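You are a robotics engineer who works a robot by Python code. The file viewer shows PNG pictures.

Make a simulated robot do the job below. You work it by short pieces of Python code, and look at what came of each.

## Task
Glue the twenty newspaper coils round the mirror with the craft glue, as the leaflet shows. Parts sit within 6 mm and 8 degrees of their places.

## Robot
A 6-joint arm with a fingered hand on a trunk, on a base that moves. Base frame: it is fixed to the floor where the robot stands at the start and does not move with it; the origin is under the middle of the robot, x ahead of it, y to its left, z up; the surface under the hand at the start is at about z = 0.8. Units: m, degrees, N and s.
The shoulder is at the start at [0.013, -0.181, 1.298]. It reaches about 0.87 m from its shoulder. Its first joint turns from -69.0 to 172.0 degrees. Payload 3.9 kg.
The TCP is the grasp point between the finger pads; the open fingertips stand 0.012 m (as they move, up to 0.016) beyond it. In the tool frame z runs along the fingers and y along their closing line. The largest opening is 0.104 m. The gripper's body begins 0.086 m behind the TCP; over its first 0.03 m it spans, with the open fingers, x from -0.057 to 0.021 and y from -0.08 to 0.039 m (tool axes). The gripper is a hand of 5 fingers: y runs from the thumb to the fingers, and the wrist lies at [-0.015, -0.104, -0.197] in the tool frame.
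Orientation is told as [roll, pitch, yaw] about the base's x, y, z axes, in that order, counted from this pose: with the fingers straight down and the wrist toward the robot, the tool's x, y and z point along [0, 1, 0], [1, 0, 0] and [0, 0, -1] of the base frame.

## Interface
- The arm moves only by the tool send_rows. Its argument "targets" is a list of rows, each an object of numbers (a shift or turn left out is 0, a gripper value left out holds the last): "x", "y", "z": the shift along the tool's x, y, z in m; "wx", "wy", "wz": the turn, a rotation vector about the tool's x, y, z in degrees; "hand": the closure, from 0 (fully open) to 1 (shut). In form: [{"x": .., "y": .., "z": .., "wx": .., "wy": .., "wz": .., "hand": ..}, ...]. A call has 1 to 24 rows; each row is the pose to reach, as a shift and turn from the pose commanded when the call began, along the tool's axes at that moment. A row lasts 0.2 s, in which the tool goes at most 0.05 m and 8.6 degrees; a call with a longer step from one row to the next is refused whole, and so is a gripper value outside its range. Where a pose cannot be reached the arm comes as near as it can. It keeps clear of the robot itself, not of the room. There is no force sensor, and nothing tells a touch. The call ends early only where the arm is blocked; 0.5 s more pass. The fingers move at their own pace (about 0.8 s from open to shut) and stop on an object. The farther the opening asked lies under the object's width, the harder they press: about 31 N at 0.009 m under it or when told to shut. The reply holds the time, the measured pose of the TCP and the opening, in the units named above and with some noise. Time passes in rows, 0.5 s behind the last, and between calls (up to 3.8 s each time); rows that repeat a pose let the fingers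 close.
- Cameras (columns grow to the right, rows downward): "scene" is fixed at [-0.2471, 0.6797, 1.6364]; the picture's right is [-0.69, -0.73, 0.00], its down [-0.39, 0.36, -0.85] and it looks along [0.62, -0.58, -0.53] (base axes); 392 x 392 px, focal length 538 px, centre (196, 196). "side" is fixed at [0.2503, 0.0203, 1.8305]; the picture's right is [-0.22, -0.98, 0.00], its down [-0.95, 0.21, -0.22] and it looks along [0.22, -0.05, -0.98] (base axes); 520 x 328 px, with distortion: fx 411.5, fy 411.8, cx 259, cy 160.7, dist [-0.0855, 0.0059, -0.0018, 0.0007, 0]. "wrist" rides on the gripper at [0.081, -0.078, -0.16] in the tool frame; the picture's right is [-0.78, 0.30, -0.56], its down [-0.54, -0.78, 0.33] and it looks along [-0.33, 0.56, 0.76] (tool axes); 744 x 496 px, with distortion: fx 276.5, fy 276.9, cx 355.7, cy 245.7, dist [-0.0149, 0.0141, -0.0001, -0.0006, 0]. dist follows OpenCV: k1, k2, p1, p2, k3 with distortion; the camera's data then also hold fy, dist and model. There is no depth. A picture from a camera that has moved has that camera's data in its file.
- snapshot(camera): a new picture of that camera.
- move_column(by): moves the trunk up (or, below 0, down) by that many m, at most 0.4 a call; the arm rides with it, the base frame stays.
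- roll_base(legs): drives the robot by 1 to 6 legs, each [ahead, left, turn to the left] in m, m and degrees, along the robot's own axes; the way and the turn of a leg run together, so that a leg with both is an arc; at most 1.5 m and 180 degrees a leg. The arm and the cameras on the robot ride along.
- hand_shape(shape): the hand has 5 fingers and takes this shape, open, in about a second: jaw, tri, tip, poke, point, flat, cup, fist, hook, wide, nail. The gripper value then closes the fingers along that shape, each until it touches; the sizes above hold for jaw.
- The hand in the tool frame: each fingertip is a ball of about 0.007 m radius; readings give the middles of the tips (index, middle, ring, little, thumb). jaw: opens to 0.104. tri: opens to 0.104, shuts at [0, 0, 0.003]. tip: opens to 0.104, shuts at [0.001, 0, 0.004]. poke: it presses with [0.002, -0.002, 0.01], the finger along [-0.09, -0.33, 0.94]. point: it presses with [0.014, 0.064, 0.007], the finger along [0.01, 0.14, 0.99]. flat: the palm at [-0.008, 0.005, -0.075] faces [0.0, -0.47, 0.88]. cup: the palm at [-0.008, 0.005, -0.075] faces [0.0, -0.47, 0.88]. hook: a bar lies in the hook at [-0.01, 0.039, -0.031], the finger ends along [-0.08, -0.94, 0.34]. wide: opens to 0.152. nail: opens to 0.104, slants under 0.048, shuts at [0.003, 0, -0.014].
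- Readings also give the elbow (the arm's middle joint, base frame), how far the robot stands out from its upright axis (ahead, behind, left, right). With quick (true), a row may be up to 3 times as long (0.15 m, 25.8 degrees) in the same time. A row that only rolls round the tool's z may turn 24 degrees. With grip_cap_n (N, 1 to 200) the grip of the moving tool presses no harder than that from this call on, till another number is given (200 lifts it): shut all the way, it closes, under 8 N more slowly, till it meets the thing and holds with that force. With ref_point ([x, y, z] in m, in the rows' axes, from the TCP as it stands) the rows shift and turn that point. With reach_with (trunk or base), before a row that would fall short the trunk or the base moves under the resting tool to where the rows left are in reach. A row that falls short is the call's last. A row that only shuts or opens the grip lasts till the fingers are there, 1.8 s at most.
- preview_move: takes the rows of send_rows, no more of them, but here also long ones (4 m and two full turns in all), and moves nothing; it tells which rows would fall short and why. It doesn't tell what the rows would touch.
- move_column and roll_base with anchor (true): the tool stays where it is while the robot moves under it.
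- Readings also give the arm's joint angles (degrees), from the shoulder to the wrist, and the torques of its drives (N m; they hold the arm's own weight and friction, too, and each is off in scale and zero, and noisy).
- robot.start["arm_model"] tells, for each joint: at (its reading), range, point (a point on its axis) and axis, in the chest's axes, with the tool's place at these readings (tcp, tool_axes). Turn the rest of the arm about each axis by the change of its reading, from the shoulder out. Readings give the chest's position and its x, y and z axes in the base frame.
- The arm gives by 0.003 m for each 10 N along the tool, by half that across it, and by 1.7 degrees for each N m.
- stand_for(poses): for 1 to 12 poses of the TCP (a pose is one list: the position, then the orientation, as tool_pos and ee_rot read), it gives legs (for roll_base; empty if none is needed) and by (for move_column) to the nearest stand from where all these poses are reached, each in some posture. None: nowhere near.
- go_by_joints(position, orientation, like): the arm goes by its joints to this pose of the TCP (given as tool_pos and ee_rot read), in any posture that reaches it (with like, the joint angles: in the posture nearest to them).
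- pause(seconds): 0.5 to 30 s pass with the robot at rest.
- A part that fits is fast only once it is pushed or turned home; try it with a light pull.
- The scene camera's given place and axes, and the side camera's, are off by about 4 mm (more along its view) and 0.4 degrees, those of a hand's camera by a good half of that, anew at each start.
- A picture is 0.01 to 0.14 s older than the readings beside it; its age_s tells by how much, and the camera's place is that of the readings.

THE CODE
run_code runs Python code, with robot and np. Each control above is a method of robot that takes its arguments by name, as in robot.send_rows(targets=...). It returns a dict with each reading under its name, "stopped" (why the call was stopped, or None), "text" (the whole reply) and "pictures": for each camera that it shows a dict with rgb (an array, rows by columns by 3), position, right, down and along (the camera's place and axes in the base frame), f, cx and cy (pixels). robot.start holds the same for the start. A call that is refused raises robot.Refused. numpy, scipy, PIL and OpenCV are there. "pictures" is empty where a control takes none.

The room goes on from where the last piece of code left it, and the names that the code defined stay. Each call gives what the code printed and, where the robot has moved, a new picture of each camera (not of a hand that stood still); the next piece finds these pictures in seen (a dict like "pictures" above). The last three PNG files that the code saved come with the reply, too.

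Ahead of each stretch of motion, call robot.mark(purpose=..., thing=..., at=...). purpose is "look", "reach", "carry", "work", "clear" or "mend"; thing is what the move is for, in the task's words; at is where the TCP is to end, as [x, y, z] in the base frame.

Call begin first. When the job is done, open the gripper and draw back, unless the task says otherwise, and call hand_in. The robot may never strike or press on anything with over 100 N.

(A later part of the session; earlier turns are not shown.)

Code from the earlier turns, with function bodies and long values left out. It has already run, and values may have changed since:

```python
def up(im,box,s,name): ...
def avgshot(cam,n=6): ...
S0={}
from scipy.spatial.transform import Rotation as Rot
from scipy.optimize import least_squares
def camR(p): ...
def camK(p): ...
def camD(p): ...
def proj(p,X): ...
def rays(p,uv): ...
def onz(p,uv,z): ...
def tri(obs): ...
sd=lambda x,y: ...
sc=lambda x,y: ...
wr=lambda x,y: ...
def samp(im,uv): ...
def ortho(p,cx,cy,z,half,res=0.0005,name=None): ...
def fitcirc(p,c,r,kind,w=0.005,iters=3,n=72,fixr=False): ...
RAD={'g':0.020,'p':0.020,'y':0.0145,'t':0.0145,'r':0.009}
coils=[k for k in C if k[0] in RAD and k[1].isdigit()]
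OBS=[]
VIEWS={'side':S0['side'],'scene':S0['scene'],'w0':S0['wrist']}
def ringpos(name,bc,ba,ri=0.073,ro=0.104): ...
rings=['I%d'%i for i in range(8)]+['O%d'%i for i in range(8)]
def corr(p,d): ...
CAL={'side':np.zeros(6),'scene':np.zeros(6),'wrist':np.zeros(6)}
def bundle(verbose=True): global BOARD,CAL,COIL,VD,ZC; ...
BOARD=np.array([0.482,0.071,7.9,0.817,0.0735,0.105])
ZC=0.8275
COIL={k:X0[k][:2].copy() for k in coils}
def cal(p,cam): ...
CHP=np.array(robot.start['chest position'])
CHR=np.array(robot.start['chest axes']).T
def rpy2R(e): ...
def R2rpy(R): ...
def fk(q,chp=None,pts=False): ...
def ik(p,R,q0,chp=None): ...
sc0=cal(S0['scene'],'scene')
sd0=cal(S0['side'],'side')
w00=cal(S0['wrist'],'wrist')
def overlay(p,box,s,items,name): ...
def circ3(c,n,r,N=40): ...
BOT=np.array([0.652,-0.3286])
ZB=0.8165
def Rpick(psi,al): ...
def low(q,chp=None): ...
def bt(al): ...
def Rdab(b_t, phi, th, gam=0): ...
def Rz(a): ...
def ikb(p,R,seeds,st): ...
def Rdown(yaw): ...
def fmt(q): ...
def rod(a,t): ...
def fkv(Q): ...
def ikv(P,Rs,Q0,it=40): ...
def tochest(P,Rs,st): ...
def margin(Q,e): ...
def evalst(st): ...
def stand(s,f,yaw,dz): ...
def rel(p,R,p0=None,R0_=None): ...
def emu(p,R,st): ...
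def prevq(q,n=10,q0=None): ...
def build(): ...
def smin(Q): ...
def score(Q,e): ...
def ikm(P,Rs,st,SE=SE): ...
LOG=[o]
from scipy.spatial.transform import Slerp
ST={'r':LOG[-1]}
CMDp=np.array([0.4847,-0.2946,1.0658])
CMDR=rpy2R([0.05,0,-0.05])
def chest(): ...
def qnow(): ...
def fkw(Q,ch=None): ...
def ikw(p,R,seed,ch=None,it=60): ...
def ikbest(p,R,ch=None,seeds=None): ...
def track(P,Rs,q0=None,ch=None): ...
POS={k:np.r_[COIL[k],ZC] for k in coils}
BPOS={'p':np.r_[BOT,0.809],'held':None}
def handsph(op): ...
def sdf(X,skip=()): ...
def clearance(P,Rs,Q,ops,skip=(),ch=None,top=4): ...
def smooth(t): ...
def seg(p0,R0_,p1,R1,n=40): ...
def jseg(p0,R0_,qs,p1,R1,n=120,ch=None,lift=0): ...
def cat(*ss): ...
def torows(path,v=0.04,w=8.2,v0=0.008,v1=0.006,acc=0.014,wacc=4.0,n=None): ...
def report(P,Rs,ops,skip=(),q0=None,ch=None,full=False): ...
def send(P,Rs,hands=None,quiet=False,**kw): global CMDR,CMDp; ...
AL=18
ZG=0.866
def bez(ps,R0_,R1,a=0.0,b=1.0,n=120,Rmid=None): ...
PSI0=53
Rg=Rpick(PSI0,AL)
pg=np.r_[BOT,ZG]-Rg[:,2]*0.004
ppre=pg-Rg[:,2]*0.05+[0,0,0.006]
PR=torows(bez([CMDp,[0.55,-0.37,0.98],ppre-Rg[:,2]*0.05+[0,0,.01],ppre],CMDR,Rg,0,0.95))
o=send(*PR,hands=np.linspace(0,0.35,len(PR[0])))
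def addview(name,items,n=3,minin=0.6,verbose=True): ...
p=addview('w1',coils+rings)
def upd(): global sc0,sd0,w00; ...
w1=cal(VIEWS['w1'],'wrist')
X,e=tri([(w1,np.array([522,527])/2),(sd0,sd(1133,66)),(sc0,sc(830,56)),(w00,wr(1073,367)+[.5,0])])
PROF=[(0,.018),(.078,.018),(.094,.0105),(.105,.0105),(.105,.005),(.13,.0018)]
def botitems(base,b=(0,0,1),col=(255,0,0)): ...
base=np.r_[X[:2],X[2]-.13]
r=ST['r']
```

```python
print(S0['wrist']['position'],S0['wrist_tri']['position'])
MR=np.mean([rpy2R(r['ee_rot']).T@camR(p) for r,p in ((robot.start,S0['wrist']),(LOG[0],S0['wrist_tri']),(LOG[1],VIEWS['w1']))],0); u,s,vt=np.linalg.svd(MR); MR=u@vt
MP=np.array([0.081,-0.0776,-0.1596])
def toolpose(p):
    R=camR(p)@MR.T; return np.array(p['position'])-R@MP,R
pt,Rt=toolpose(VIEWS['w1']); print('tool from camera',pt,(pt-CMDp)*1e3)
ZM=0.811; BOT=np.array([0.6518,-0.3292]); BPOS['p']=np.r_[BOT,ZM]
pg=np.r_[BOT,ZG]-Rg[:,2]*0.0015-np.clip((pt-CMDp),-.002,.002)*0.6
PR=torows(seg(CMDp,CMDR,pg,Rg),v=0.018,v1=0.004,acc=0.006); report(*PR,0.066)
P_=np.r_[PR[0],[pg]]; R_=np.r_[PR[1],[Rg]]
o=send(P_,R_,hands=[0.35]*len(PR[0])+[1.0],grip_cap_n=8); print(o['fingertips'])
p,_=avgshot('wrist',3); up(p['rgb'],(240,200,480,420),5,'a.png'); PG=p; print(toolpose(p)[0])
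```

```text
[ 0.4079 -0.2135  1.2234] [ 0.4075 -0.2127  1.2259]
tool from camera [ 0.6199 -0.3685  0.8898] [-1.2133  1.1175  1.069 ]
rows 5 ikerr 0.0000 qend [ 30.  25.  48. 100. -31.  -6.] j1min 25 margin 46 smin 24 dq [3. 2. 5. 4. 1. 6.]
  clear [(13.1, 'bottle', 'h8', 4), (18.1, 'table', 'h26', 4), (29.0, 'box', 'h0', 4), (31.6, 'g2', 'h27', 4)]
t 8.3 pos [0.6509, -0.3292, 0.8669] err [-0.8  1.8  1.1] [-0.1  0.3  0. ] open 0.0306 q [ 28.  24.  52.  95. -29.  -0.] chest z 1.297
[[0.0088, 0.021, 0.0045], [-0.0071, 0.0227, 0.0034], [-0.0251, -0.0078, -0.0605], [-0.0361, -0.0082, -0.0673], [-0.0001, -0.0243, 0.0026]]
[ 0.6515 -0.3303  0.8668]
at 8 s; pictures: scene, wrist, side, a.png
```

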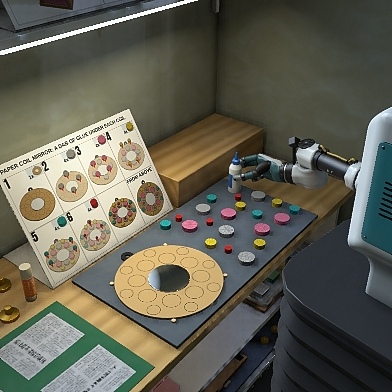

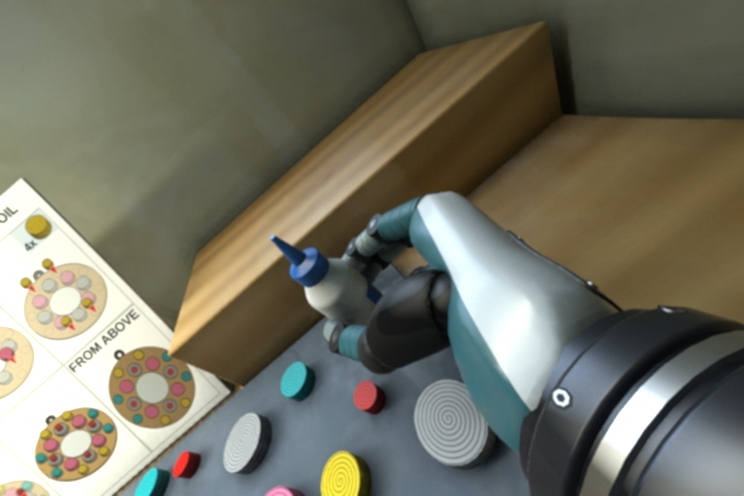

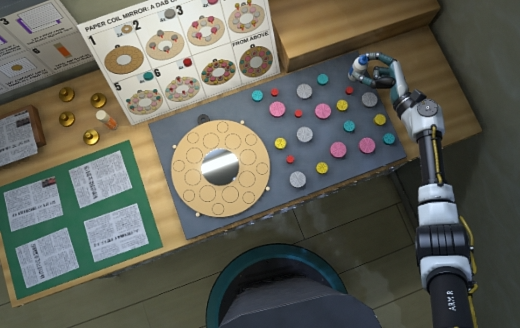

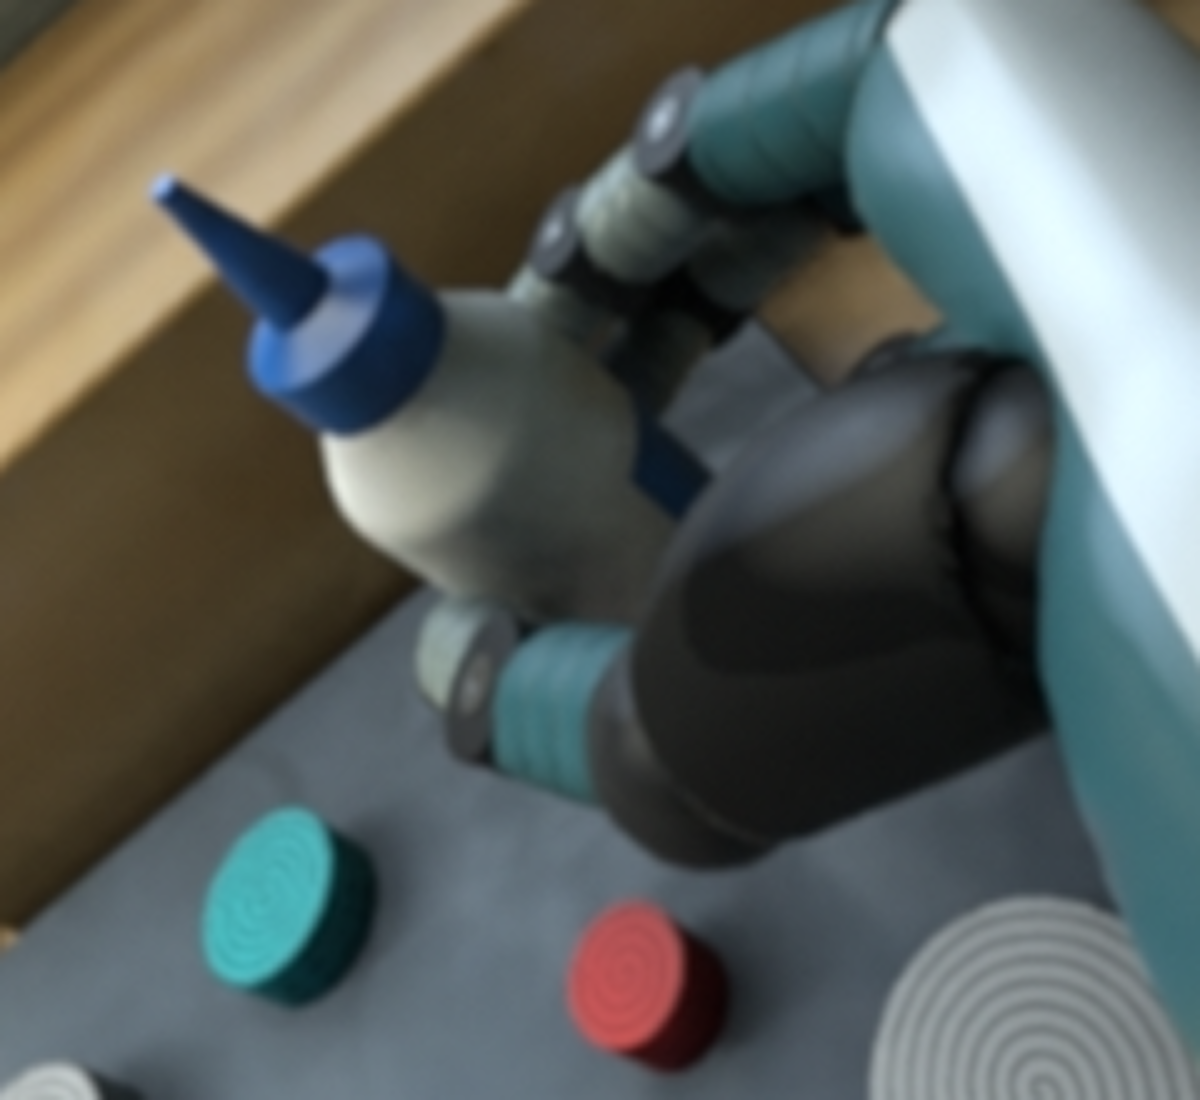

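```python
import inspect
PROF=[(0,.018),(.079,.018),(.0905,.0112),(.1025,.0112),(.1035,.005),(.126,.0017)]
w2=cal(PG,'wrist'); sdn=cal(avgshot('side',4)[0],'side'); scn=cal(avgshot('scene',4)[0],'scene')
it=botitems(np.r_[BOT,ZM])
a=overlay(w2,(250,220,400,370),7,it,'a.png'); b=overlay(scn,(215,140,265,200),14,it,'b.png'); c=overlay(sdn,(340,40,390,95),14,it,'c.png')
```

```text
at 8 s; pictures: a.png, b.png, c.png
```

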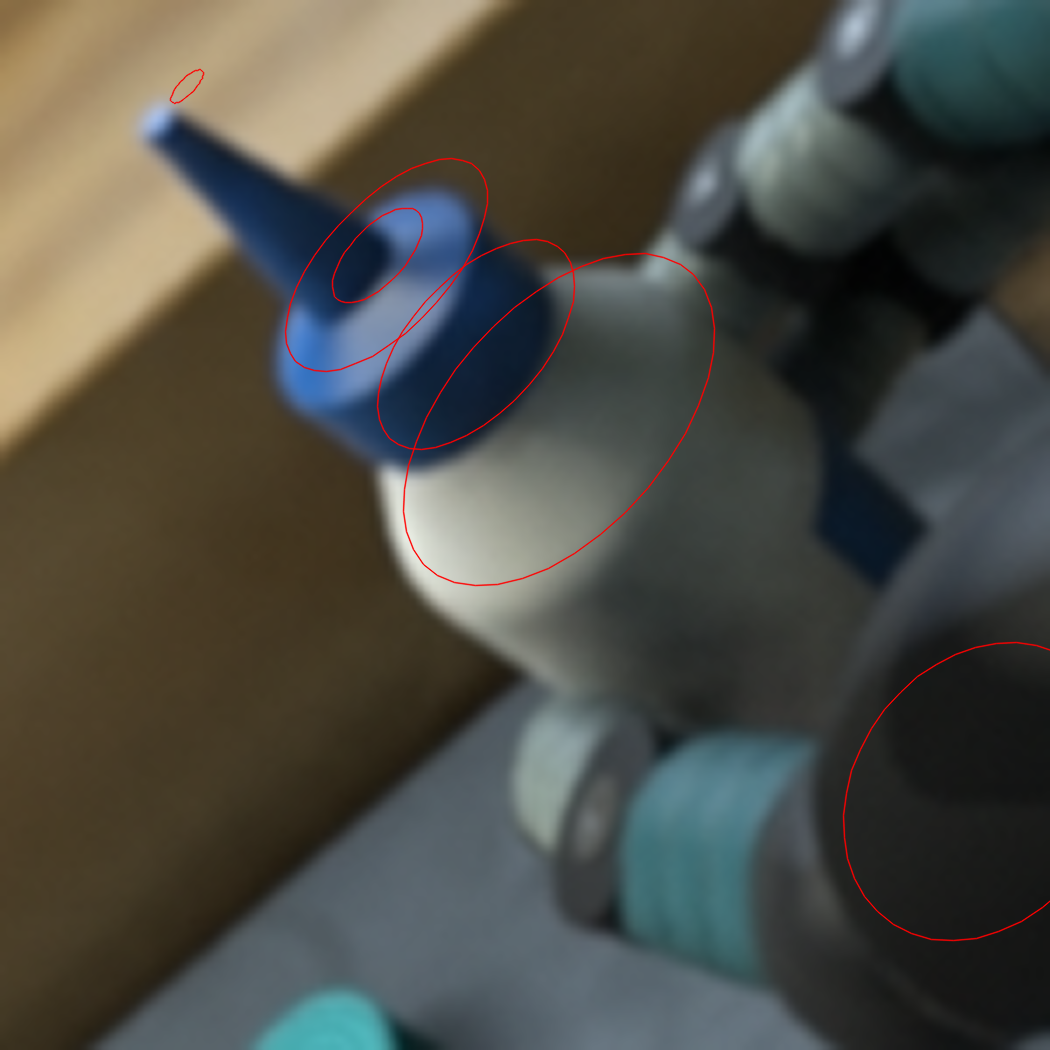

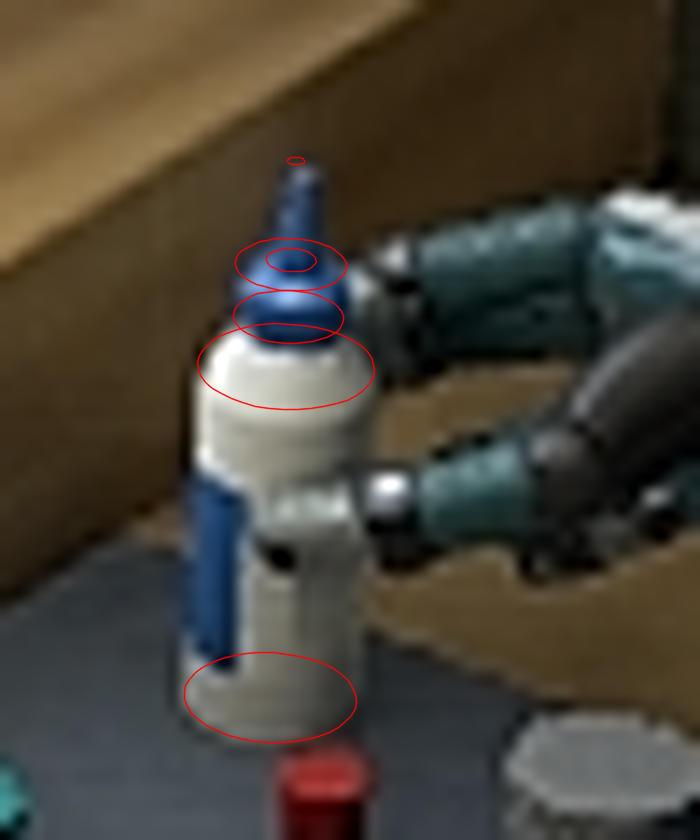

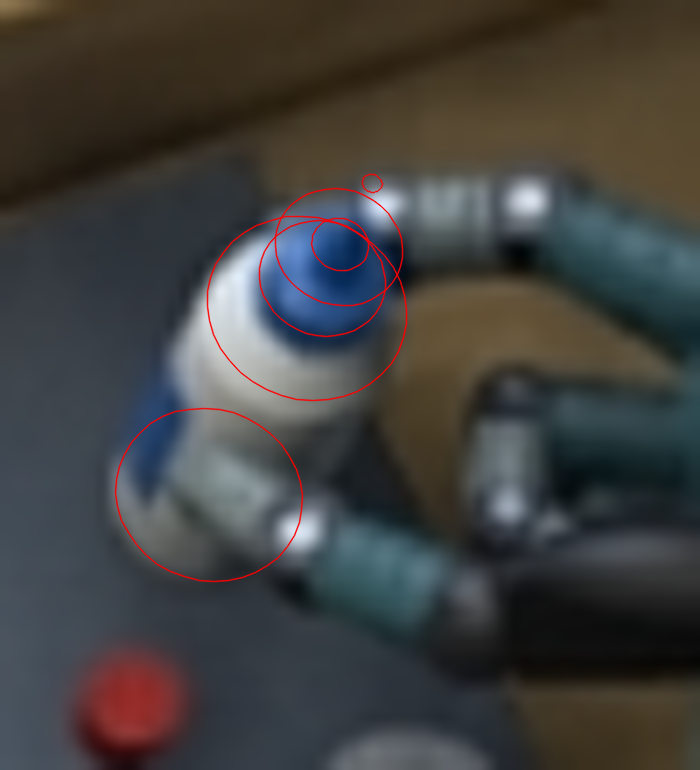

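```python
pt,Rt=CMDp+np.array([-0.5,1.2,1.0])*1e-3,CMDR
X,e=tri([(w2,np.array([250+157/7,220+122/7])),(scn,np.array([215+303/14,140+168/14]))]); print(X,e)
tipT=Rt.T@(X-pt); bw=X-np.r_[BOT,ZM]; bT=Rt.T@(bw/np.linalg.norm(bw)); print(tipT,bT,bt(18))
BPOS['held']=(tipT,bT)
SA=stand(0.185,0,21,0); print(SA)
def chestat(st): return np.array([st[0],st[1],st[3]])+Rz(st[2])@CHP,Rz(st[2])@CHR
chA=chestat(SA)
def rp(k): return ringpos(k,BOARD[:2],BOARD[2],BOARD[4],BOARD[5])
for k in ('I4','I6','I0','I2'):
    s=''
    for phi in (20,30,40,50,60):
        R=Rdab(bT,phi,37); q,m=ikbest(np.r_[rp(k),ZB+.002]-R@tipT,R,chA,[[0,20,100,40,-40,-130],[0,20,100,0,-30,-80]]); s+=' | %d: %d %s'%(phi,m,q.round(0).astype(int))
    print(k,s)
qc=np.array([0,28,104,72,-42,-35.]); pc,Rc,_,_=fkw(qc); print(pc,Rc[0]@bT, fkw(qc,chA)[0])
```

```text
[ 0.6477 -0.327   0.9377] [array([0.1, 0.2]), array([-0., -0.])]
[ 0.0675 -0.0045 -0.0217] [ 0.9488 -0.0363 -0.3137] [ 0.9511  0.     -0.309 ]
[np.float64(-0.02638635273551965), np.float64(0.18310860271794097), 21, 0]
I4  | 20: -3 [ -24   -4  117   -2  -23 -102] | 30: 21 [ -26    4  121   19  -26 -116] | 40: 51 [ -28   14  122   37  -27 -126] | 50: 46 [ -28   25  123   56  -27 -137] | 60: 37 [ -28   35  121   77  -28 -151]
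I6  | 20: 54 [-16  16 106   1 -21 -85] | 30: 54 [ -18   23  109   26  -21 -104] | 40: 39 [ -19   32  111   52  -21 -123] | 50: 28 [ -19   42  109   83  -22 -146] | 60: 11 [ -17   49  104  108  -30 -168]
I0  | 20: 17 [  1   3  94   0 -26 -97] | 30: 34 [  -1    9   99   23  -30 -115] | 40: 55 [  -1   15  101   44  -33 -130] | 50: 53 [  -1   22  100   63  -38 -143] | 60: 48 [   1   28   96   79  -45 -156]
I2  | 20: -33 [  -9  -14  104   -9  -25 -105] | 30: -16 [ -10   -9  109   13  -32 -122] | 40: 5 [ -11   -1  112   30  -37 -132] | 50: 28 [ -10    7  113   45  -42 -140] | 60: 51 [  -9   14  112   60  -46 -148]
[[ 0.5036 -0.2267  0.8978]] [-0.6513  0.6463  0.3976] [[0.5255 0.1516 0.8971]]
at 8 s; pictures: none, as the robot has not moved
```

```python
qc=np.array([-12,26,122,70,-48,-35.]); pc,Rc,_,_=fkw(qc); pc=pc[0];Rc=Rc[0]; print(pc,Rc@bT,fkw(qc,chA)[0])
PR=torows(bez([CMDp,CMDp+[0,0,.09],[0.55,-0.30,0.98],pc],CMDR,Rc,0.12,1.0),v0=0.005); Q=report(*PR,0.033,full=True)
for t in np.linspace(0,1,6):
    ch=chestat(np.array(SA)*t); P,Rs,_,_=fkw(Q[-1],ch); print(P,clearance(P,Rs,Q[-1:],0.033,ch=ch,top=2))
```

```text
[ 0.4124 -0.1495  0.916 ] [-0.7687  0.51    0.386 ] [[0.4126 0.1909 0.9153]]
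rows 14 ikerr 0.0000 qend [-12.  26. 122.  70. -48. -35.] j1min 25 margin 22 smin 27 dq [ 4.  3. 10. 11.  4. 14.]
  clear [(8.8, 'table', 'b6', 0), (22.3, 'r2', 'b6', 0), (40.0, 'g2', 'h27', 0), (41.2, 'box', 'h0', 0)]
[[  0.6511  -0.3308   0.8773  28.      25.      53.      94.     -30.       1.    ]
 [  0.6454  -0.3288   0.9008  24.      25.      64.      84.     -28.      15.    ]
 [  0.6359  -0.3248   0.9178  21.      26.      70.      80.     -29.      18.    ]
 [  0.6172  -0.3159   0.9351  17.      29.      78.      80.     -31.      15.    ]
 [  0.5936  -0.3028   0.946   12.      31.      85.      82.     -31.      11.    ]
 [  0.5693  -0.2874   0.951    8.      33.      91.      83.     -32.       6.    ]
 [  0.5453  -0.2707   0.9519   4.      35.      97.      85.     -32.       0.    ]
 [  0.5222  -0.2531   0.9501   1.      36.     102.      85.     -33.      -6.    ]
 [  0.4998  -0.2346   0.9462  -2.      36.     106.      85.     -34.     -12.    ]
 [  0.4783  -0.2156   0.9409  -5.      35.     110.      83.     -35.     -17.    ]
 [  0.4576  -0.1961   0.9344  -8.      34.     114.      80.     -38.     -22.    ]
 [  0.4376  -0.1762   0.9269 -10.      31.     118.      76.     -42.     -28.    ]
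 [  0.4209  -0.1587   0.9199 -11.      28.     121.      72.     -46.     -32.    ]
 [  0.4124  -0.1495   0.916  -12.      26.     122.      70.     -48.     -35.    ]]
[[ 0.4126 -0.15    0.9153]] [(56.1, 'y4', 'b6', 0), (65.5, 'p3', 'b6', 0)]
[[ 0.4172 -0.0828  0.9153]] [(56.0, 'r4', 'b6', 0), (58.9, 'g4', 'b6', 0)]
[[ 0.4195 -0.0149  0.9153]] [(63.0, 'board', 'b6', 0), (70.5, 'table', 'b6', 0)]
[[0.4196 0.0534 0.9153]] [(63.0, 'board', 'b6', 0), (70.5, 'table', 'b6', 0)]
[[0.4172 0.1221 0.9153]] [(63.0, 'board', 'b6', 0), (70.5, 'table', 'b6', 0)]
[[0.4126 0.1909 0.9153]] [(63.0, 'board', 'b6', 0), (70.5, 'table', 'b6', 0)]
at 8 s; pictures: none, as the robot has not moved
```

```python
qc=np.array([-19,24,120,52,-28,-20.]); pc,Rc,_,_=fkw(qc); pc=pc[0];Rc=Rc[0]; print(pc,Rc@bT,fkw(qc,chA)[0])
pc=pc+[0,0,0.03]
PR=torows(bez([CMDp,CMDp+[0,0,.09],[0.55,-0.30,0.97],pc],CMDR,Rc,0.12,1.0),v0=0.005); Q=report(*PR,0.033,full=True)
for t in np.linspace(0,1,4):
    ch=chestat(np.array(SA)*t); P,Rs,_,_=fkw(Q[-1],ch); print(P,clearance(P,Rs,Q[-1:],0.033,ch=ch,top=2))
```

```text
[ 0.428  -0.2099  0.8952] [-0.5448  0.7423  0.3901] [[0.4488 0.1401 0.8945]]
rows 12 ikerr 0.0000 qend [-19.  26. 124.  47. -30. -12.] j1min 25 margin 20 smin 27 dq [ 6.  2. 11. 11.  1. 14.]
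  clear [(9.4, 'table', 'b6', 0), (22.5, 'r2', 'b6', 0), (40.4, 'g2', 'h27', 0), (41.2, 'box', 'h0', 0)]
[[  0.651   -0.3308   0.8779  28.      25.      54.      94.     -30.       2.    ]
 [  0.6448  -0.3287   0.9019  23.      25.      64.      83.     -28.      15.    ]
 [  0.6353  -0.3253   0.9176  20.      26.      71.      78.     -29.      18.    ]
 [  0.6139  -0.3168   0.9355  15.      28.      81.      72.     -29.      20.    ]
 [  0.588   -0.3054   0.9455  10.      30.      90.      68.     -29.      20.    ]
 [  0.5613  -0.2924   0.9495   4.      31.      98.      65.     -28.      17.    ]
 [  0.5348  -0.2784   0.9495  -1.      32.     104.      61.     -27.      14.    ]
 [  0.5089  -0.2636   0.9467  -6.      32.     110.      58.     -27.      10.    ]
 [  0.4836  -0.2481   0.9419 -10.      32.     115.      54.     -27.       5.    ]
 [  0.4591  -0.232    0.9355 -14.      30.     119.      51.     -28.      -1.    ]
 [  0.4383  -0.2175   0.9289 -18.      28.     123.      48.     -29.      -8.    ]
 [  0.428   -0.2099   0.9252 -19.      26.     124.      47.     -30.     -12.    ]]
[[ 0.4282 -0.2104  0.9245]] [(64.9, 'p3', 'b6', 0), (75.2, 'p4', 'b6', 0)]
[[ 0.4419 -0.0956  0.9245]] [(65.6, 'r4', 'b6', 0), (73.8, 'g3', 'b6', 0)]
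[[0.4488 0.0215 0.9245]] [(72.0, 'board', 'b6', 0), (79.5, 'table', 'b6', 0)]
[[0.4488 0.1401 0.9245]] [(72.0, 'board', 'b6', 0), (79.5, 'table', 'b6', 0)]
at 8 s; pictures: none, as the robot has not moved
```

```python
pc=pc+[0,-0.045,0.01]
PR=torows(bez([CMDp,CMDp+[0,0,.09],[0.55,-0.31,0.97],pc],CMDR,Rc,0.12,1.0),v0=0.005); Q=report(*PR,0.033)
robot.mark(purpose="carry",thing="craft glue",at=pc.round(3).tolist())
o=send(*PR); print(o['fingertips'])
p=addview('w3',coils+rings); up(p['rgb'],(240,200,480,420),5,'a.png');
```

```text
rows 12 ikerr 0.0000 qend [-22.  40. 122.  52. -20.  -6.] j1min 25 margin 22 smin 27 dq [ 5.  2. 10. 10.  2. 13.]
  clear [(9.1, 'table', 'b6', 0), (22.5, 'r2', 'b6', 0), (40.3, 'g2', 'h27', 0), (41.2, 'box', 'h0', 0)]
t 11.8 pos [0.429, -0.2544, 0.936] err [1.  0.5 0.8] [-0.1  0.   0.1] open 0.0299 q [-22.  39. 123.  51. -21.  -5.] chest z 1.2967
[[0.0088, 0.021, 0.0045], [-0.0092, 0.0237, 0.0035], [-0.0254, -0.0052, -0.0657], [-0.0376, -0.0061, -0.0706], [-0.0001, -0.0243, 0.0026]]
w3 [('p1', [-2.7, -1.8], 20.7, 0.67), ('r3', [-2.6, -1.2], 9.2, 0.75), ('y2', [-2.1, -0.9], 14.4, 1.0), ('t3', [-1.8, -0.9], 14.1, 1.0), ('t4', [-2.3, -1.0], 14.3, 0.62), ('g3', [-2.5, -1.5], 20.2, 0.99), ('y3', [-2.3, -1.6], 14.5, 1.0), ('r4', [-2.3, -1.4], 9.3, 1.0), ('g4', [-2.1, -1.4], 20.1, 1.0), ('y4', [-2.1, -1.2], 14.2, 1.0), ('p3', [-2.2, -1.1], 20.2, 1.0), ('p4', [-1.9, -1.1], 20.2, 1.0), ('I0', [-2.1, -0.7], 20.4, 0.64), ('I1', [-2.2, -1.0], 20.5, 0.61), ('I5', [-1.7, -0.4], 20.4, 1.0), ('I6', [-2.0, -0.6], 20.4, 0.97), ('I7', [-2.1, -0.6], 20.4, 0.86), ('O0', [-2.3, -0.7], 14.4, 0.61), ('O1', [-2.1, -0.9], 14.6, 0.74), ('O5', [-1.8, -0.4], 14.5, 1.0), ('O6', [-2.0, -0.6], 14.5, 0.93), ('O7', [-2.0, -0.5], 14.4, 0.61)]
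at 12 s; pictures: scene, wrist, side, a.png
```

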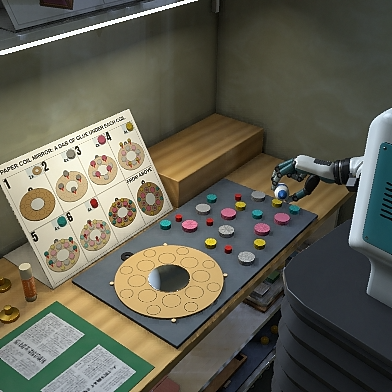

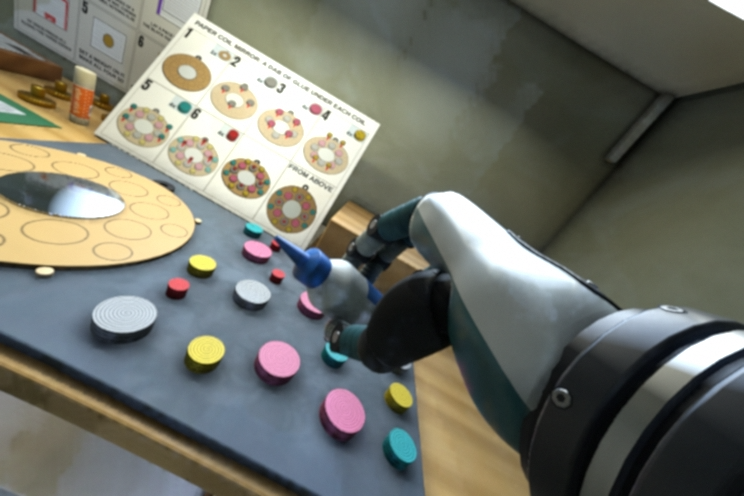

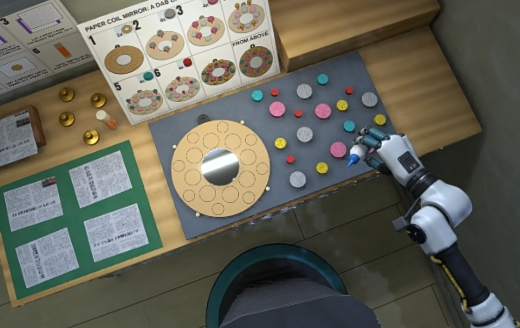

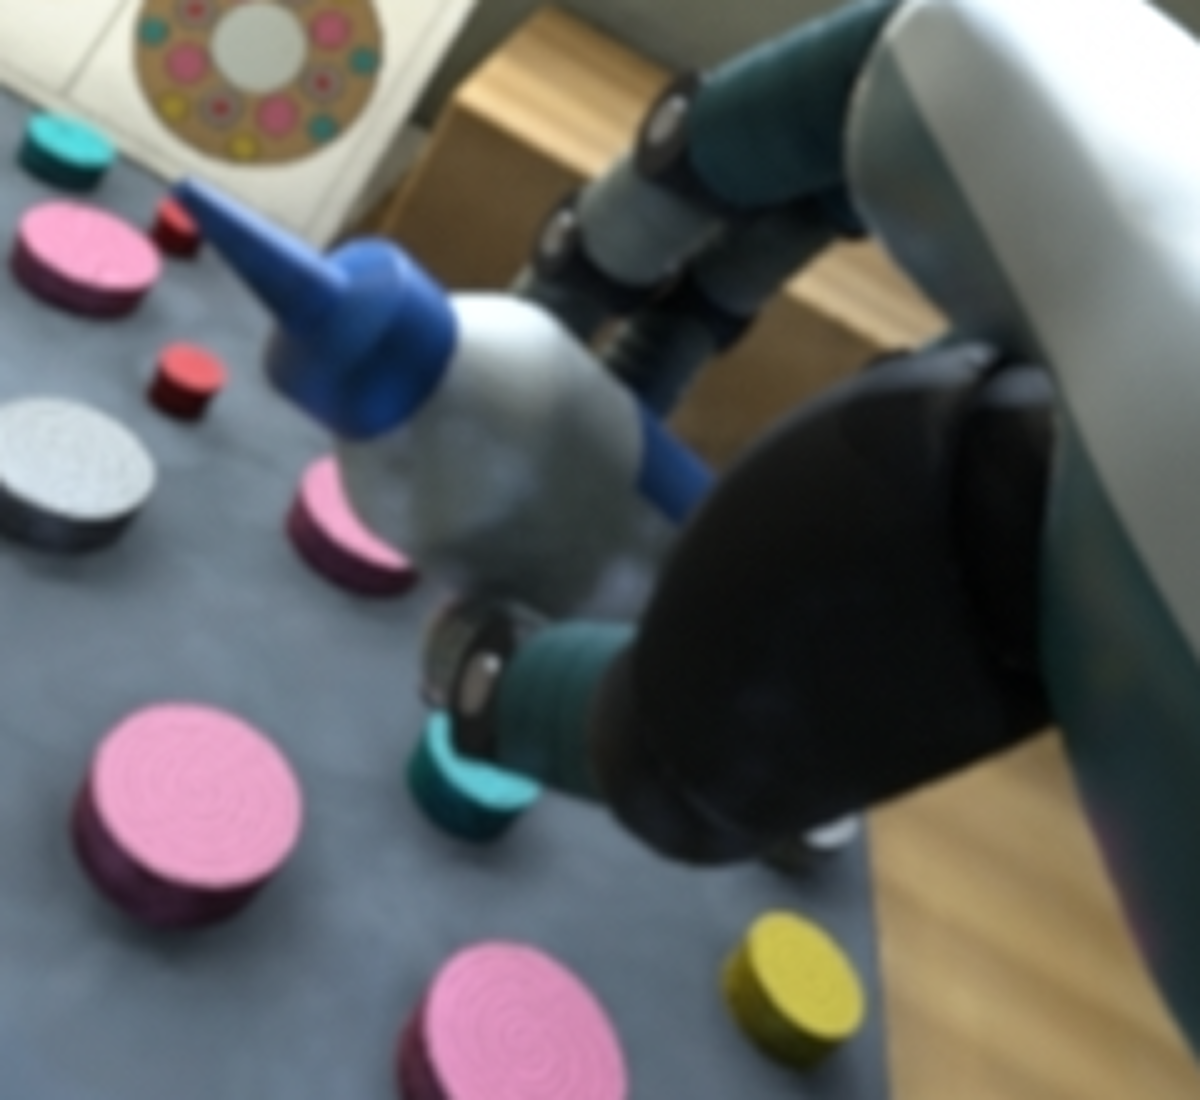

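```python
def bundle(verbose=True,use=None):
    global CAL,COIL,BOARD,ZC,VD
    wv=[v for v in VIEWS if v[0]=='w' and any(o[0]==v for o in OBS)]
    names=sorted({o[1] for o in OBS if o[1] in coils})
    x0=np.r_[CAL['side'],CAL['scene'],CAL['wrist'],BOARD,ZC,np.concatenate([COIL[k] for k in names]),np.zeros(6*len(wv))]
    byv={}
    for o in OBS: byv.setdefault(o[0],[]).append(o)
    def unpack(x):
        cal={'side':x[:6],'scene':x[6:12],'wrist':x[12:18]}; b=x[18:24]; zc=x[24]
        co={k:x[25+2*i:27+2*i] for i,k in enumerate(names)}; n=25+2*len(names)
        vd={v:x[n+6*i:n+6*i+6] for i,v in enumerate(wv)}
        return cal,b,zc,co,vd
    def f(x,det=False):
        cal,b,zc,co,vd=unpack(x); R=[]; D={}
        for v,os in byv.items():
            p=corr(VIEWS[v],cal['wrist']+vd[v] if v[0]=='w' else cal[v])
            X=np.array([np.r_[co[o[1]],zc] if o[1] in co else np.r_[ringpos(o[1],b[:2],b[2],b[4],b[5]),b[3]] for o in os])
            e=proj(p,X)-np.array([o[2] for o in os]); D[v]=e
            en=e/np.array([o[3] for o in os])[:,None]
            R.append((np.sign(en)*np.sqrt(2*(np.sqrt(1+en**2/2)-1)*2)).ravel())
        if det: return D
        R+= [cal['side']/[3,3,5,.3,.3,.3],cal['scene']/[3,3,5,.3,.3,.3],cal['wrist']/[1.8,1.8,3,.18,.18,.18]]
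        R+= [vd[v]/[1,1,1,.1,.1,.1] for v in wv]
        return np.concatenate(R)
    o=least_squares(f,x0,x_scale='jac')
    cal_,BOARD,ZC,co,VD=unpack(o.x); CAL=cal_; COIL.update(co)
    for k in co:
        if k not in PLACED: POS[k]=np.r_[COIL[k],ZC]
    upd()
    if verbose:
        cov=np.linalg.inv(o.jac.T@o.jac); s=np.sqrt(np.diag(cov))
        print('CAL wrist',CAL['wrist'],s[12:18]); print('BOARD',BOARD,'+-',s[18:24],'ZC',ZC)
        for v,e in list(f(o.x,True).items())[-4:]: print(v,len(e),'rms',np.sqrt((e**2).mean()).round(2),VD.get(v,''))
PLACED={}
bundle()
th=np.radians(21); tgt=np.array(SA[:2]); leg=(Rz(-10.5)[:2,:2]@tgt)*(th/2)/np.sin(th/2); print(leg)
pend=np.r_[SA[:2],0]+Rz(21)@CMDp
robot.mark(purpose="carry",thing="craft glue",at=pend.round(3).tolist())
o=robot.roll_base(legs=[[float(leg[0]),float(leg[1]),21.0]]); ST['r']=o; LOG.append(o); print(o['text']); print(pend,R2rpy(Rz(21)@CMDR))
```

```text
CAL wrist [ 0.7984  1.2481  0.9765  0.1129  0.0167 -0.0832] [1.0361 0.9588 1.6484 0.0961 0.1045 0.0922]
BOARD [0.4812 0.0717 8.1249 0.8163 0.0736 0.1055] +- [0.0016 0.0013 0.108  0.0013 0.0002 0.0003] ZC 0.8231354359476529
scene 36 rms 0.08 
w0 23 rms 0.05 [ 0.1098  0.394  -0.5992 -0.0019 -0.0368 -0.0332]
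w1 7 rms 0.04 [0.2209 0.0441 0.0814 0.0115 0.0123 0.0001]
w3 22 rms 0.05 [-0.0843 -0.0529  0.6264  0.0253  0.0297  0.0075]
[0.0075 0.1859]
time_s: 13.9
tool_pos: [0.4655, 0.1001, 0.9368]
ee_rot: [12.1, -35.8, 36.9]
opening: 0.0299
shape: tri
fingertips: [[0.0088, 0.021, 0.0045], [-0.0092, 0.0237, 0.0035], [-0.0254, -0.0052, -0.0657], [-0.0376, -0.0061, -0.0706], [-0.0001, -0.0243, 0.0026]]
joint angles: [-21.8, 39.3, 0.0, 123.1, 50.5, -21.3, -5.0]
joint torques: [5.12, 11.5, -0.14, 7.48, -0.75, 0.95, -0.02]
elbow: [0.0634, -0.2046, 1.047]
trunk travel left (down, up): [-0.4, 0.057]
robot x, y, heading: [-0.0264, 0.1848, 21.2]
stands out: [0.47, 0.304, 0.295, 0.47]
chest position: [-0.0502, 0.1699, 1.2971]
chest axes: [[0.9324, 0.3612, -0.0095], [-0.3612, 0.9325, 0.0021], [0.0096, 0.0015, 1.0]]
[0.4645 0.0985 0.9352] [ 12.1816 -35.7619  36.5643]
at 14 s; pictures: scene, wrist, side
```

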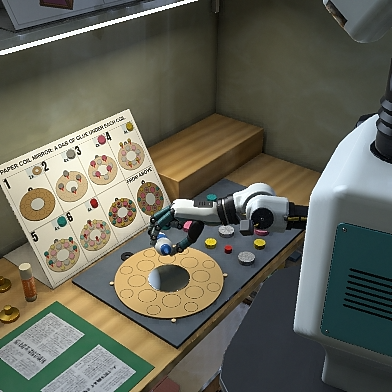

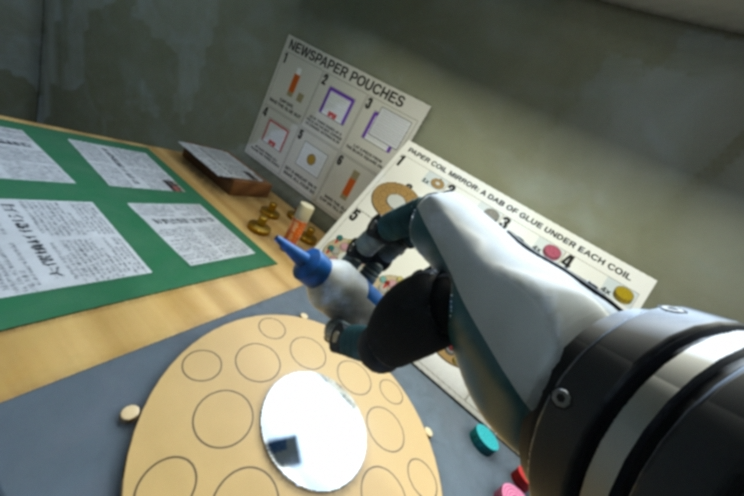

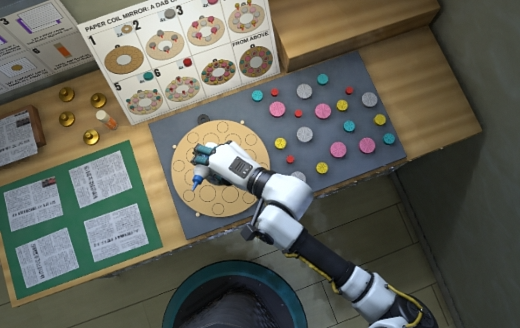

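```python
def basepose(r): return np.array(r['robot x, y, heading'])
def rebase(b0,b1):
    global CMDp,CMDR
    M=Rz(b1[2]-b0[2]); CMDp=M@(CMDp-np.r_[b0[:2],0])+np.r_[b1[:2],0]; CMDR=M@CMDR
rebase(basepose(LOG[-2]),basepose(LOG[-1])); print(CMDp,R2rpy(CMDR))
p=addview('w4',coils+rings); bundle()
def viewtool(name):
    pc=corr(VIEWS[name],CAL['wrist']+VD[name]); pn=corr(pc,-CAL['wrist']); return toolpose(pn)
pt,Rt=viewtool('w4'); print('tool by view',pt,(pt-CMDp)*1e3,np.degrees(Rot.from_matrix(Rt@CMDR.T).as_rotvec()))
sdn=cal(avgshot('side',4)[0],'side'); scn=cal(avgshot('scene',4)[0],'scene')
def helditems(p,R,col=(255,0,0)):
    tip,b=BPOS['held']; return botitems(p+R@(tip-b*.126),R@b,col)
it=helditems(pt,Rt); w4=corr(VIEWS['w4'],CAL['wrist']+VD['w4'])
a=overlay(w4,(250,220,400,370),6,it,'a.png'); b=overlay(scn,(140,205,200,270),12,it,'b.png'); c=overlay(sdn,(180,135,240,200),12,it,'c.png')
```

```text
[0.4643 0.1028 0.9352] [ 12.1816 -35.7619  36.7643]
w4 [('t1', [-0.0, -1.1], 14.3, 0.88), ('I0', [0.3, -1.1], 20.5, 0.83), ('I1', [0.2, -1.0], 20.4, 1.0), ('I2', [0.3, -0.9], 20.5, 1.0), ('I3', [0.4, -0.9], 20.5, 1.0), ('I7', [0.3, -0.9], 20.5, 1.0), ('O1', [0.4, -0.9], 14.5, 1.0), ('O2', [0.2, -0.9], 14.5, 1.0), ('O6', [0.4, -1.0], 14.5, 0.72), ('O7', [0.4, -1.0], 14.4, 0.99)]
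CAL wrist [ 0.7501  1.1599  1.3543  0.1204  0.0165 -0.0743] [0.9502 0.8531 1.4031 0.0894 0.0936 0.0809]
BOARD [0.4816 0.0714 8.1162 0.8164 0.0736 0.1054] +- [0.0014 0.0012 0.0993 0.0011 0.0002 0.0003] ZC 0.8232169572557891
w0 23 rms 0.04 [ 0.2161  0.3872 -0.5933 -0.0082 -0.0346 -0.0271]
w1 7 rms 0.04 [ 0.2212  0.0795  0.0154  0.0071  0.0107 -0.0038]
w3 22 rms 0.05 [0.0673 0.0289 0.688  0.0189 0.0387 0.0075]
w4 10 rms 0.06 [-0.273  -0.1376  0.0405  0.0194 -0.0097  0.0006]
tool by view [0.4654 0.1    0.9373] [ 1.0845 -2.8066  2.0517] [-0.0006 -0.0393  0.0341]
at 14 s; pictures: a.png, b.png, c.png
```

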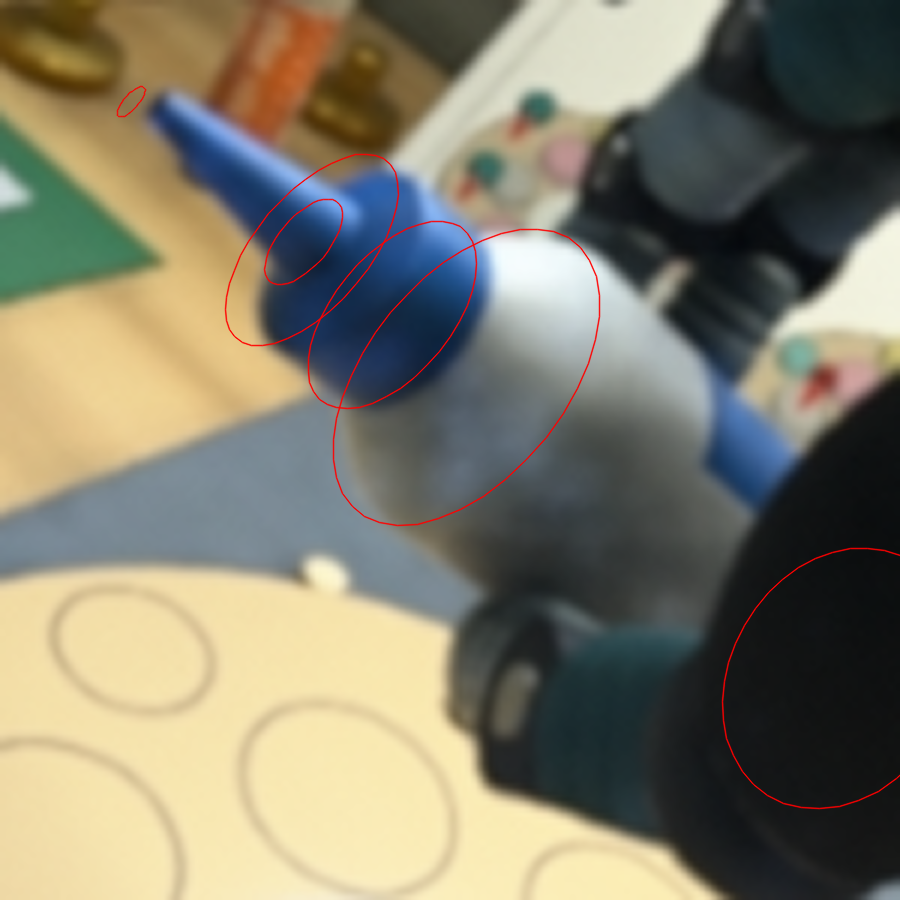

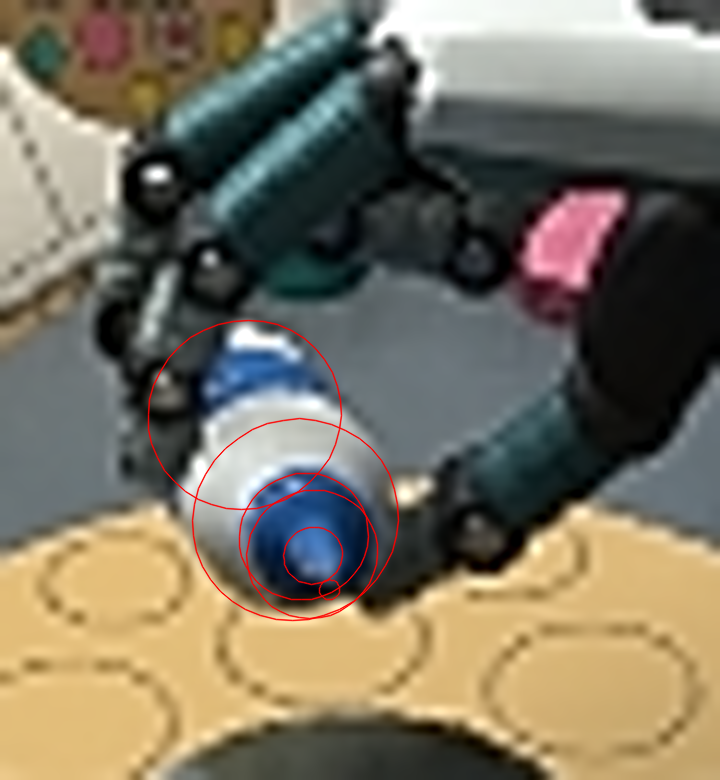

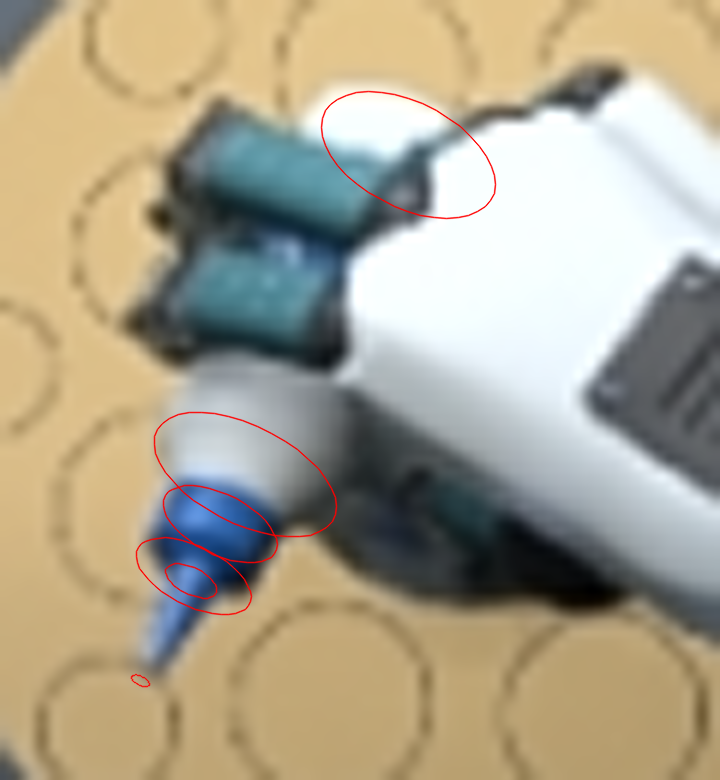

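```python
CMDp=np.array([0.4654,0.1000,0.9370])
X,e=tri([(w4,np.array([276.2,237.5])),(sdn,np.array([180+150/12,135+668/12])),(scn,np.array([140+322/12,205+568/12]))]); print(X,e)
tipT=Rt.T@(X-pt); bT=tipT-np.array([0,0,0.001]); bT/=np.linalg.norm(bT); print(tipT,bT); BPOS['held']=(tipT,bT)
TH=37
def dabpose(xy,z,phi,th=None):
    tip,b=BPOS['held']; R=Rdab(b,phi,th or TH); return np.r_[xy,z]-R@tip,R
ph,Rh=dabpose(rp('I4'),ZB+0.015,43); qh,m=ikbest(ph,Rh,seeds=[[-20,20,115,40,-30,-130]]); print(ph,qh,m)
Rmid=Rot.from_rotvec(Rot.from_matrix(Rh@CMDR.T).as_rotvec()*.5).as_matrix()@CMDR
PR=torows(bez([CMDp,(CMDp+ph)/2+[0,0,.025],ph+[0,0,.03],ph],CMDR,Rh,0,0.9),v1=0.004); Q=report(*PR,0.033,full=True)
```

```text
[0.4113 0.1329 0.9646] [array([ 1.4, -0.7]), array([-0.3, -0.2]), array([0.5, 0.5])]
[ 0.0651 -0.0032 -0.0228] [ 0.938  -0.046  -0.3435]
[0.4383 0.0894 0.8871] [ -29.0466   18.9042  123.634    43.089   -24.7357 -128.645 ] 52.78765039464614
rows 15 ikerr 0.0000 qend [ -29.   19.  124.   43.  -25. -129.] j1min 19 margin 16 smin 44 dq [ 1.  2.  1.  2.  1. 10.]
  clear [(13.8, 'board', 'b0', 14), (21.3, 'table', 'b0', 14), (114.6, 'g4', 'cam', 14), (162.6, 'y3', 'b2', 14)]
[[   0.463     0.0991    0.9368  -23.       40.      123.       50.      -21.       -9.    ]
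 [   0.4593    0.0976    0.9357  -23.       39.      125.       48.      -21.      -15.    ]
 [   0.4559    0.0963    0.9337  -24.       38.      126.       46.      -22.      -22.    ]
 [   0.4528    0.0951    0.9312  -25.       37.      126.       44.      -23.      -30.    ]
 [   0.4501    0.094     0.9281  -26.       35.      127.       42.      -24.      -39.    ]
 [   0.4477    0.0931    0.9248  -26.       33.      128.       41.      -25.      -48.    ]
 [   0.4456    0.0923    0.9212  -27.       31.      128.       41.      -26.      -57.    ]
 [   0.4439    0.0916    0.9174  -27.       29.      128.       40.      -26.      -66.    ]
 [   0.4424    0.091     0.9135  -28.       27.      128.       40.      -27.      -76.    ]
 [   0.4412    0.0905    0.9095  -28.       25.      128.       40.      -27.      -86.    ]
 [   0.4402    0.0901    0.9055  -28.       23.      127.       40.      -27.      -97.    ]
 [   0.4394    0.0898    0.9013  -29.       22.      127.       40.      -27.     -107.    ]
 [   0.4388    0.0896    0.8972  -29.       20.      126.       41.      -26.     -117.    ]
 [   0.4386    0.0895    0.894   -29.       19.      125.       42.      -25.     -125.    ]
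 [   0.4383    0.0894    0.8871  -29.       19.      124.       43.      -25.     -129.    ]]
at 14 s; pictures: none, as the robot has not moved
```

```python
robot.mark(purpose="carry",thing="craft glue",at=ph.round(3).tolist())
o=send(*PR); print(o['fingertips'])
p=addview('w5',rings); bundle()
pt,Rt=viewtool('w5'); print('tool by view',pt,(pt-CMDp)*1e3,np.degrees(Rot.from_matrix(Rt@CMDR.T).as_rotvec()))
sdn=cal(avgshot('side',4)[0],'side'); scn=cal(avgshot('scene',4)[0],'scene')
it=helditems(pt,Rt)[-1:]+[(np.r_[rp('I4'),ZB][None],(0,255,0))]; w5=corr(VIEWS['w5'],CAL['wrist']+VD['w5'])
a=overlay(w5,(190,160,400,370),5,it,'a.png'); b=overlay(scn,(150,235,230,315),10,it,'b.png'); c=overlay(sdn,(190,150,260,220),10,it,'c.png')
```

```text
t 17.3 pos [0.4391, 0.0895, 0.8858] err [ 0.8  0.1 -1.3] [0.1 0.1 0.2] open 0.0298 q [ -29.   18.  124.   42.  -26. -129.] chest z 1.296
[[0.0088, 0.021, 0.0045], [-0.0079, 0.0233, 0.005], [-0.0251, -0.0037, -0.065], [-0.0376, -0.0061, -0.0706], [0.0011, -0.0247, 0.0031]]
w5 [('I3', [-2.7, -1.5], 20.3, 0.82), ('I4', [-3.0, -1.3], 20.2, 0.94), ('I5', [-3.7, -0.4], 20.1, 0.97), ('I6', [-4.9, -0.2], 20.1, 0.65), ('O2', [-2.3, -1.2], 14.5, 0.62), ('O3', [-2.3, -1.5], 14.4, 1.0), ('O4', [-2.8, -0.7], 14.3, 1.0), ('O5', [-4.5, 0.4], 14.2, 0.89)]
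CAL wrist [ 0.7104  1.5074  1.7354  0.1551 -0.0513 -0.1299] [0.709  0.6473 1.1903 0.0797 0.0684 0.0652]
BOARD [0.4814 0.0716 8.1978 0.8159 0.0736 0.1054] +- [0.0012 0.001  0.0741 0.0009 0.0002 0.0003] ZC 0.822700990901669
w1 7 rms 0.04 [ 0.381   0.1038  0.076  -0.0003  0.0143 -0.0087]
w3 22 rms 0.05 [0.0885 0.0963 0.6549 0.0197 0.0415 0.0334]
w4 10 rms 0.06 [-0.5483 -0.1262 -0.2738  0.0084 -0.0113  0.0182]
w5 8 rms 0.09 [ 0.1051  0.2938  0.1725  0.0168 -0.0441 -0.0623]
tool by view [0.4378 0.0893 0.8866] [-0.4911 -0.1194 -0.432 ] [0.1696 0.1121 0.2666]
at 17 s; pictures: scene, wrist, side, a.png, b.png, c.png
```

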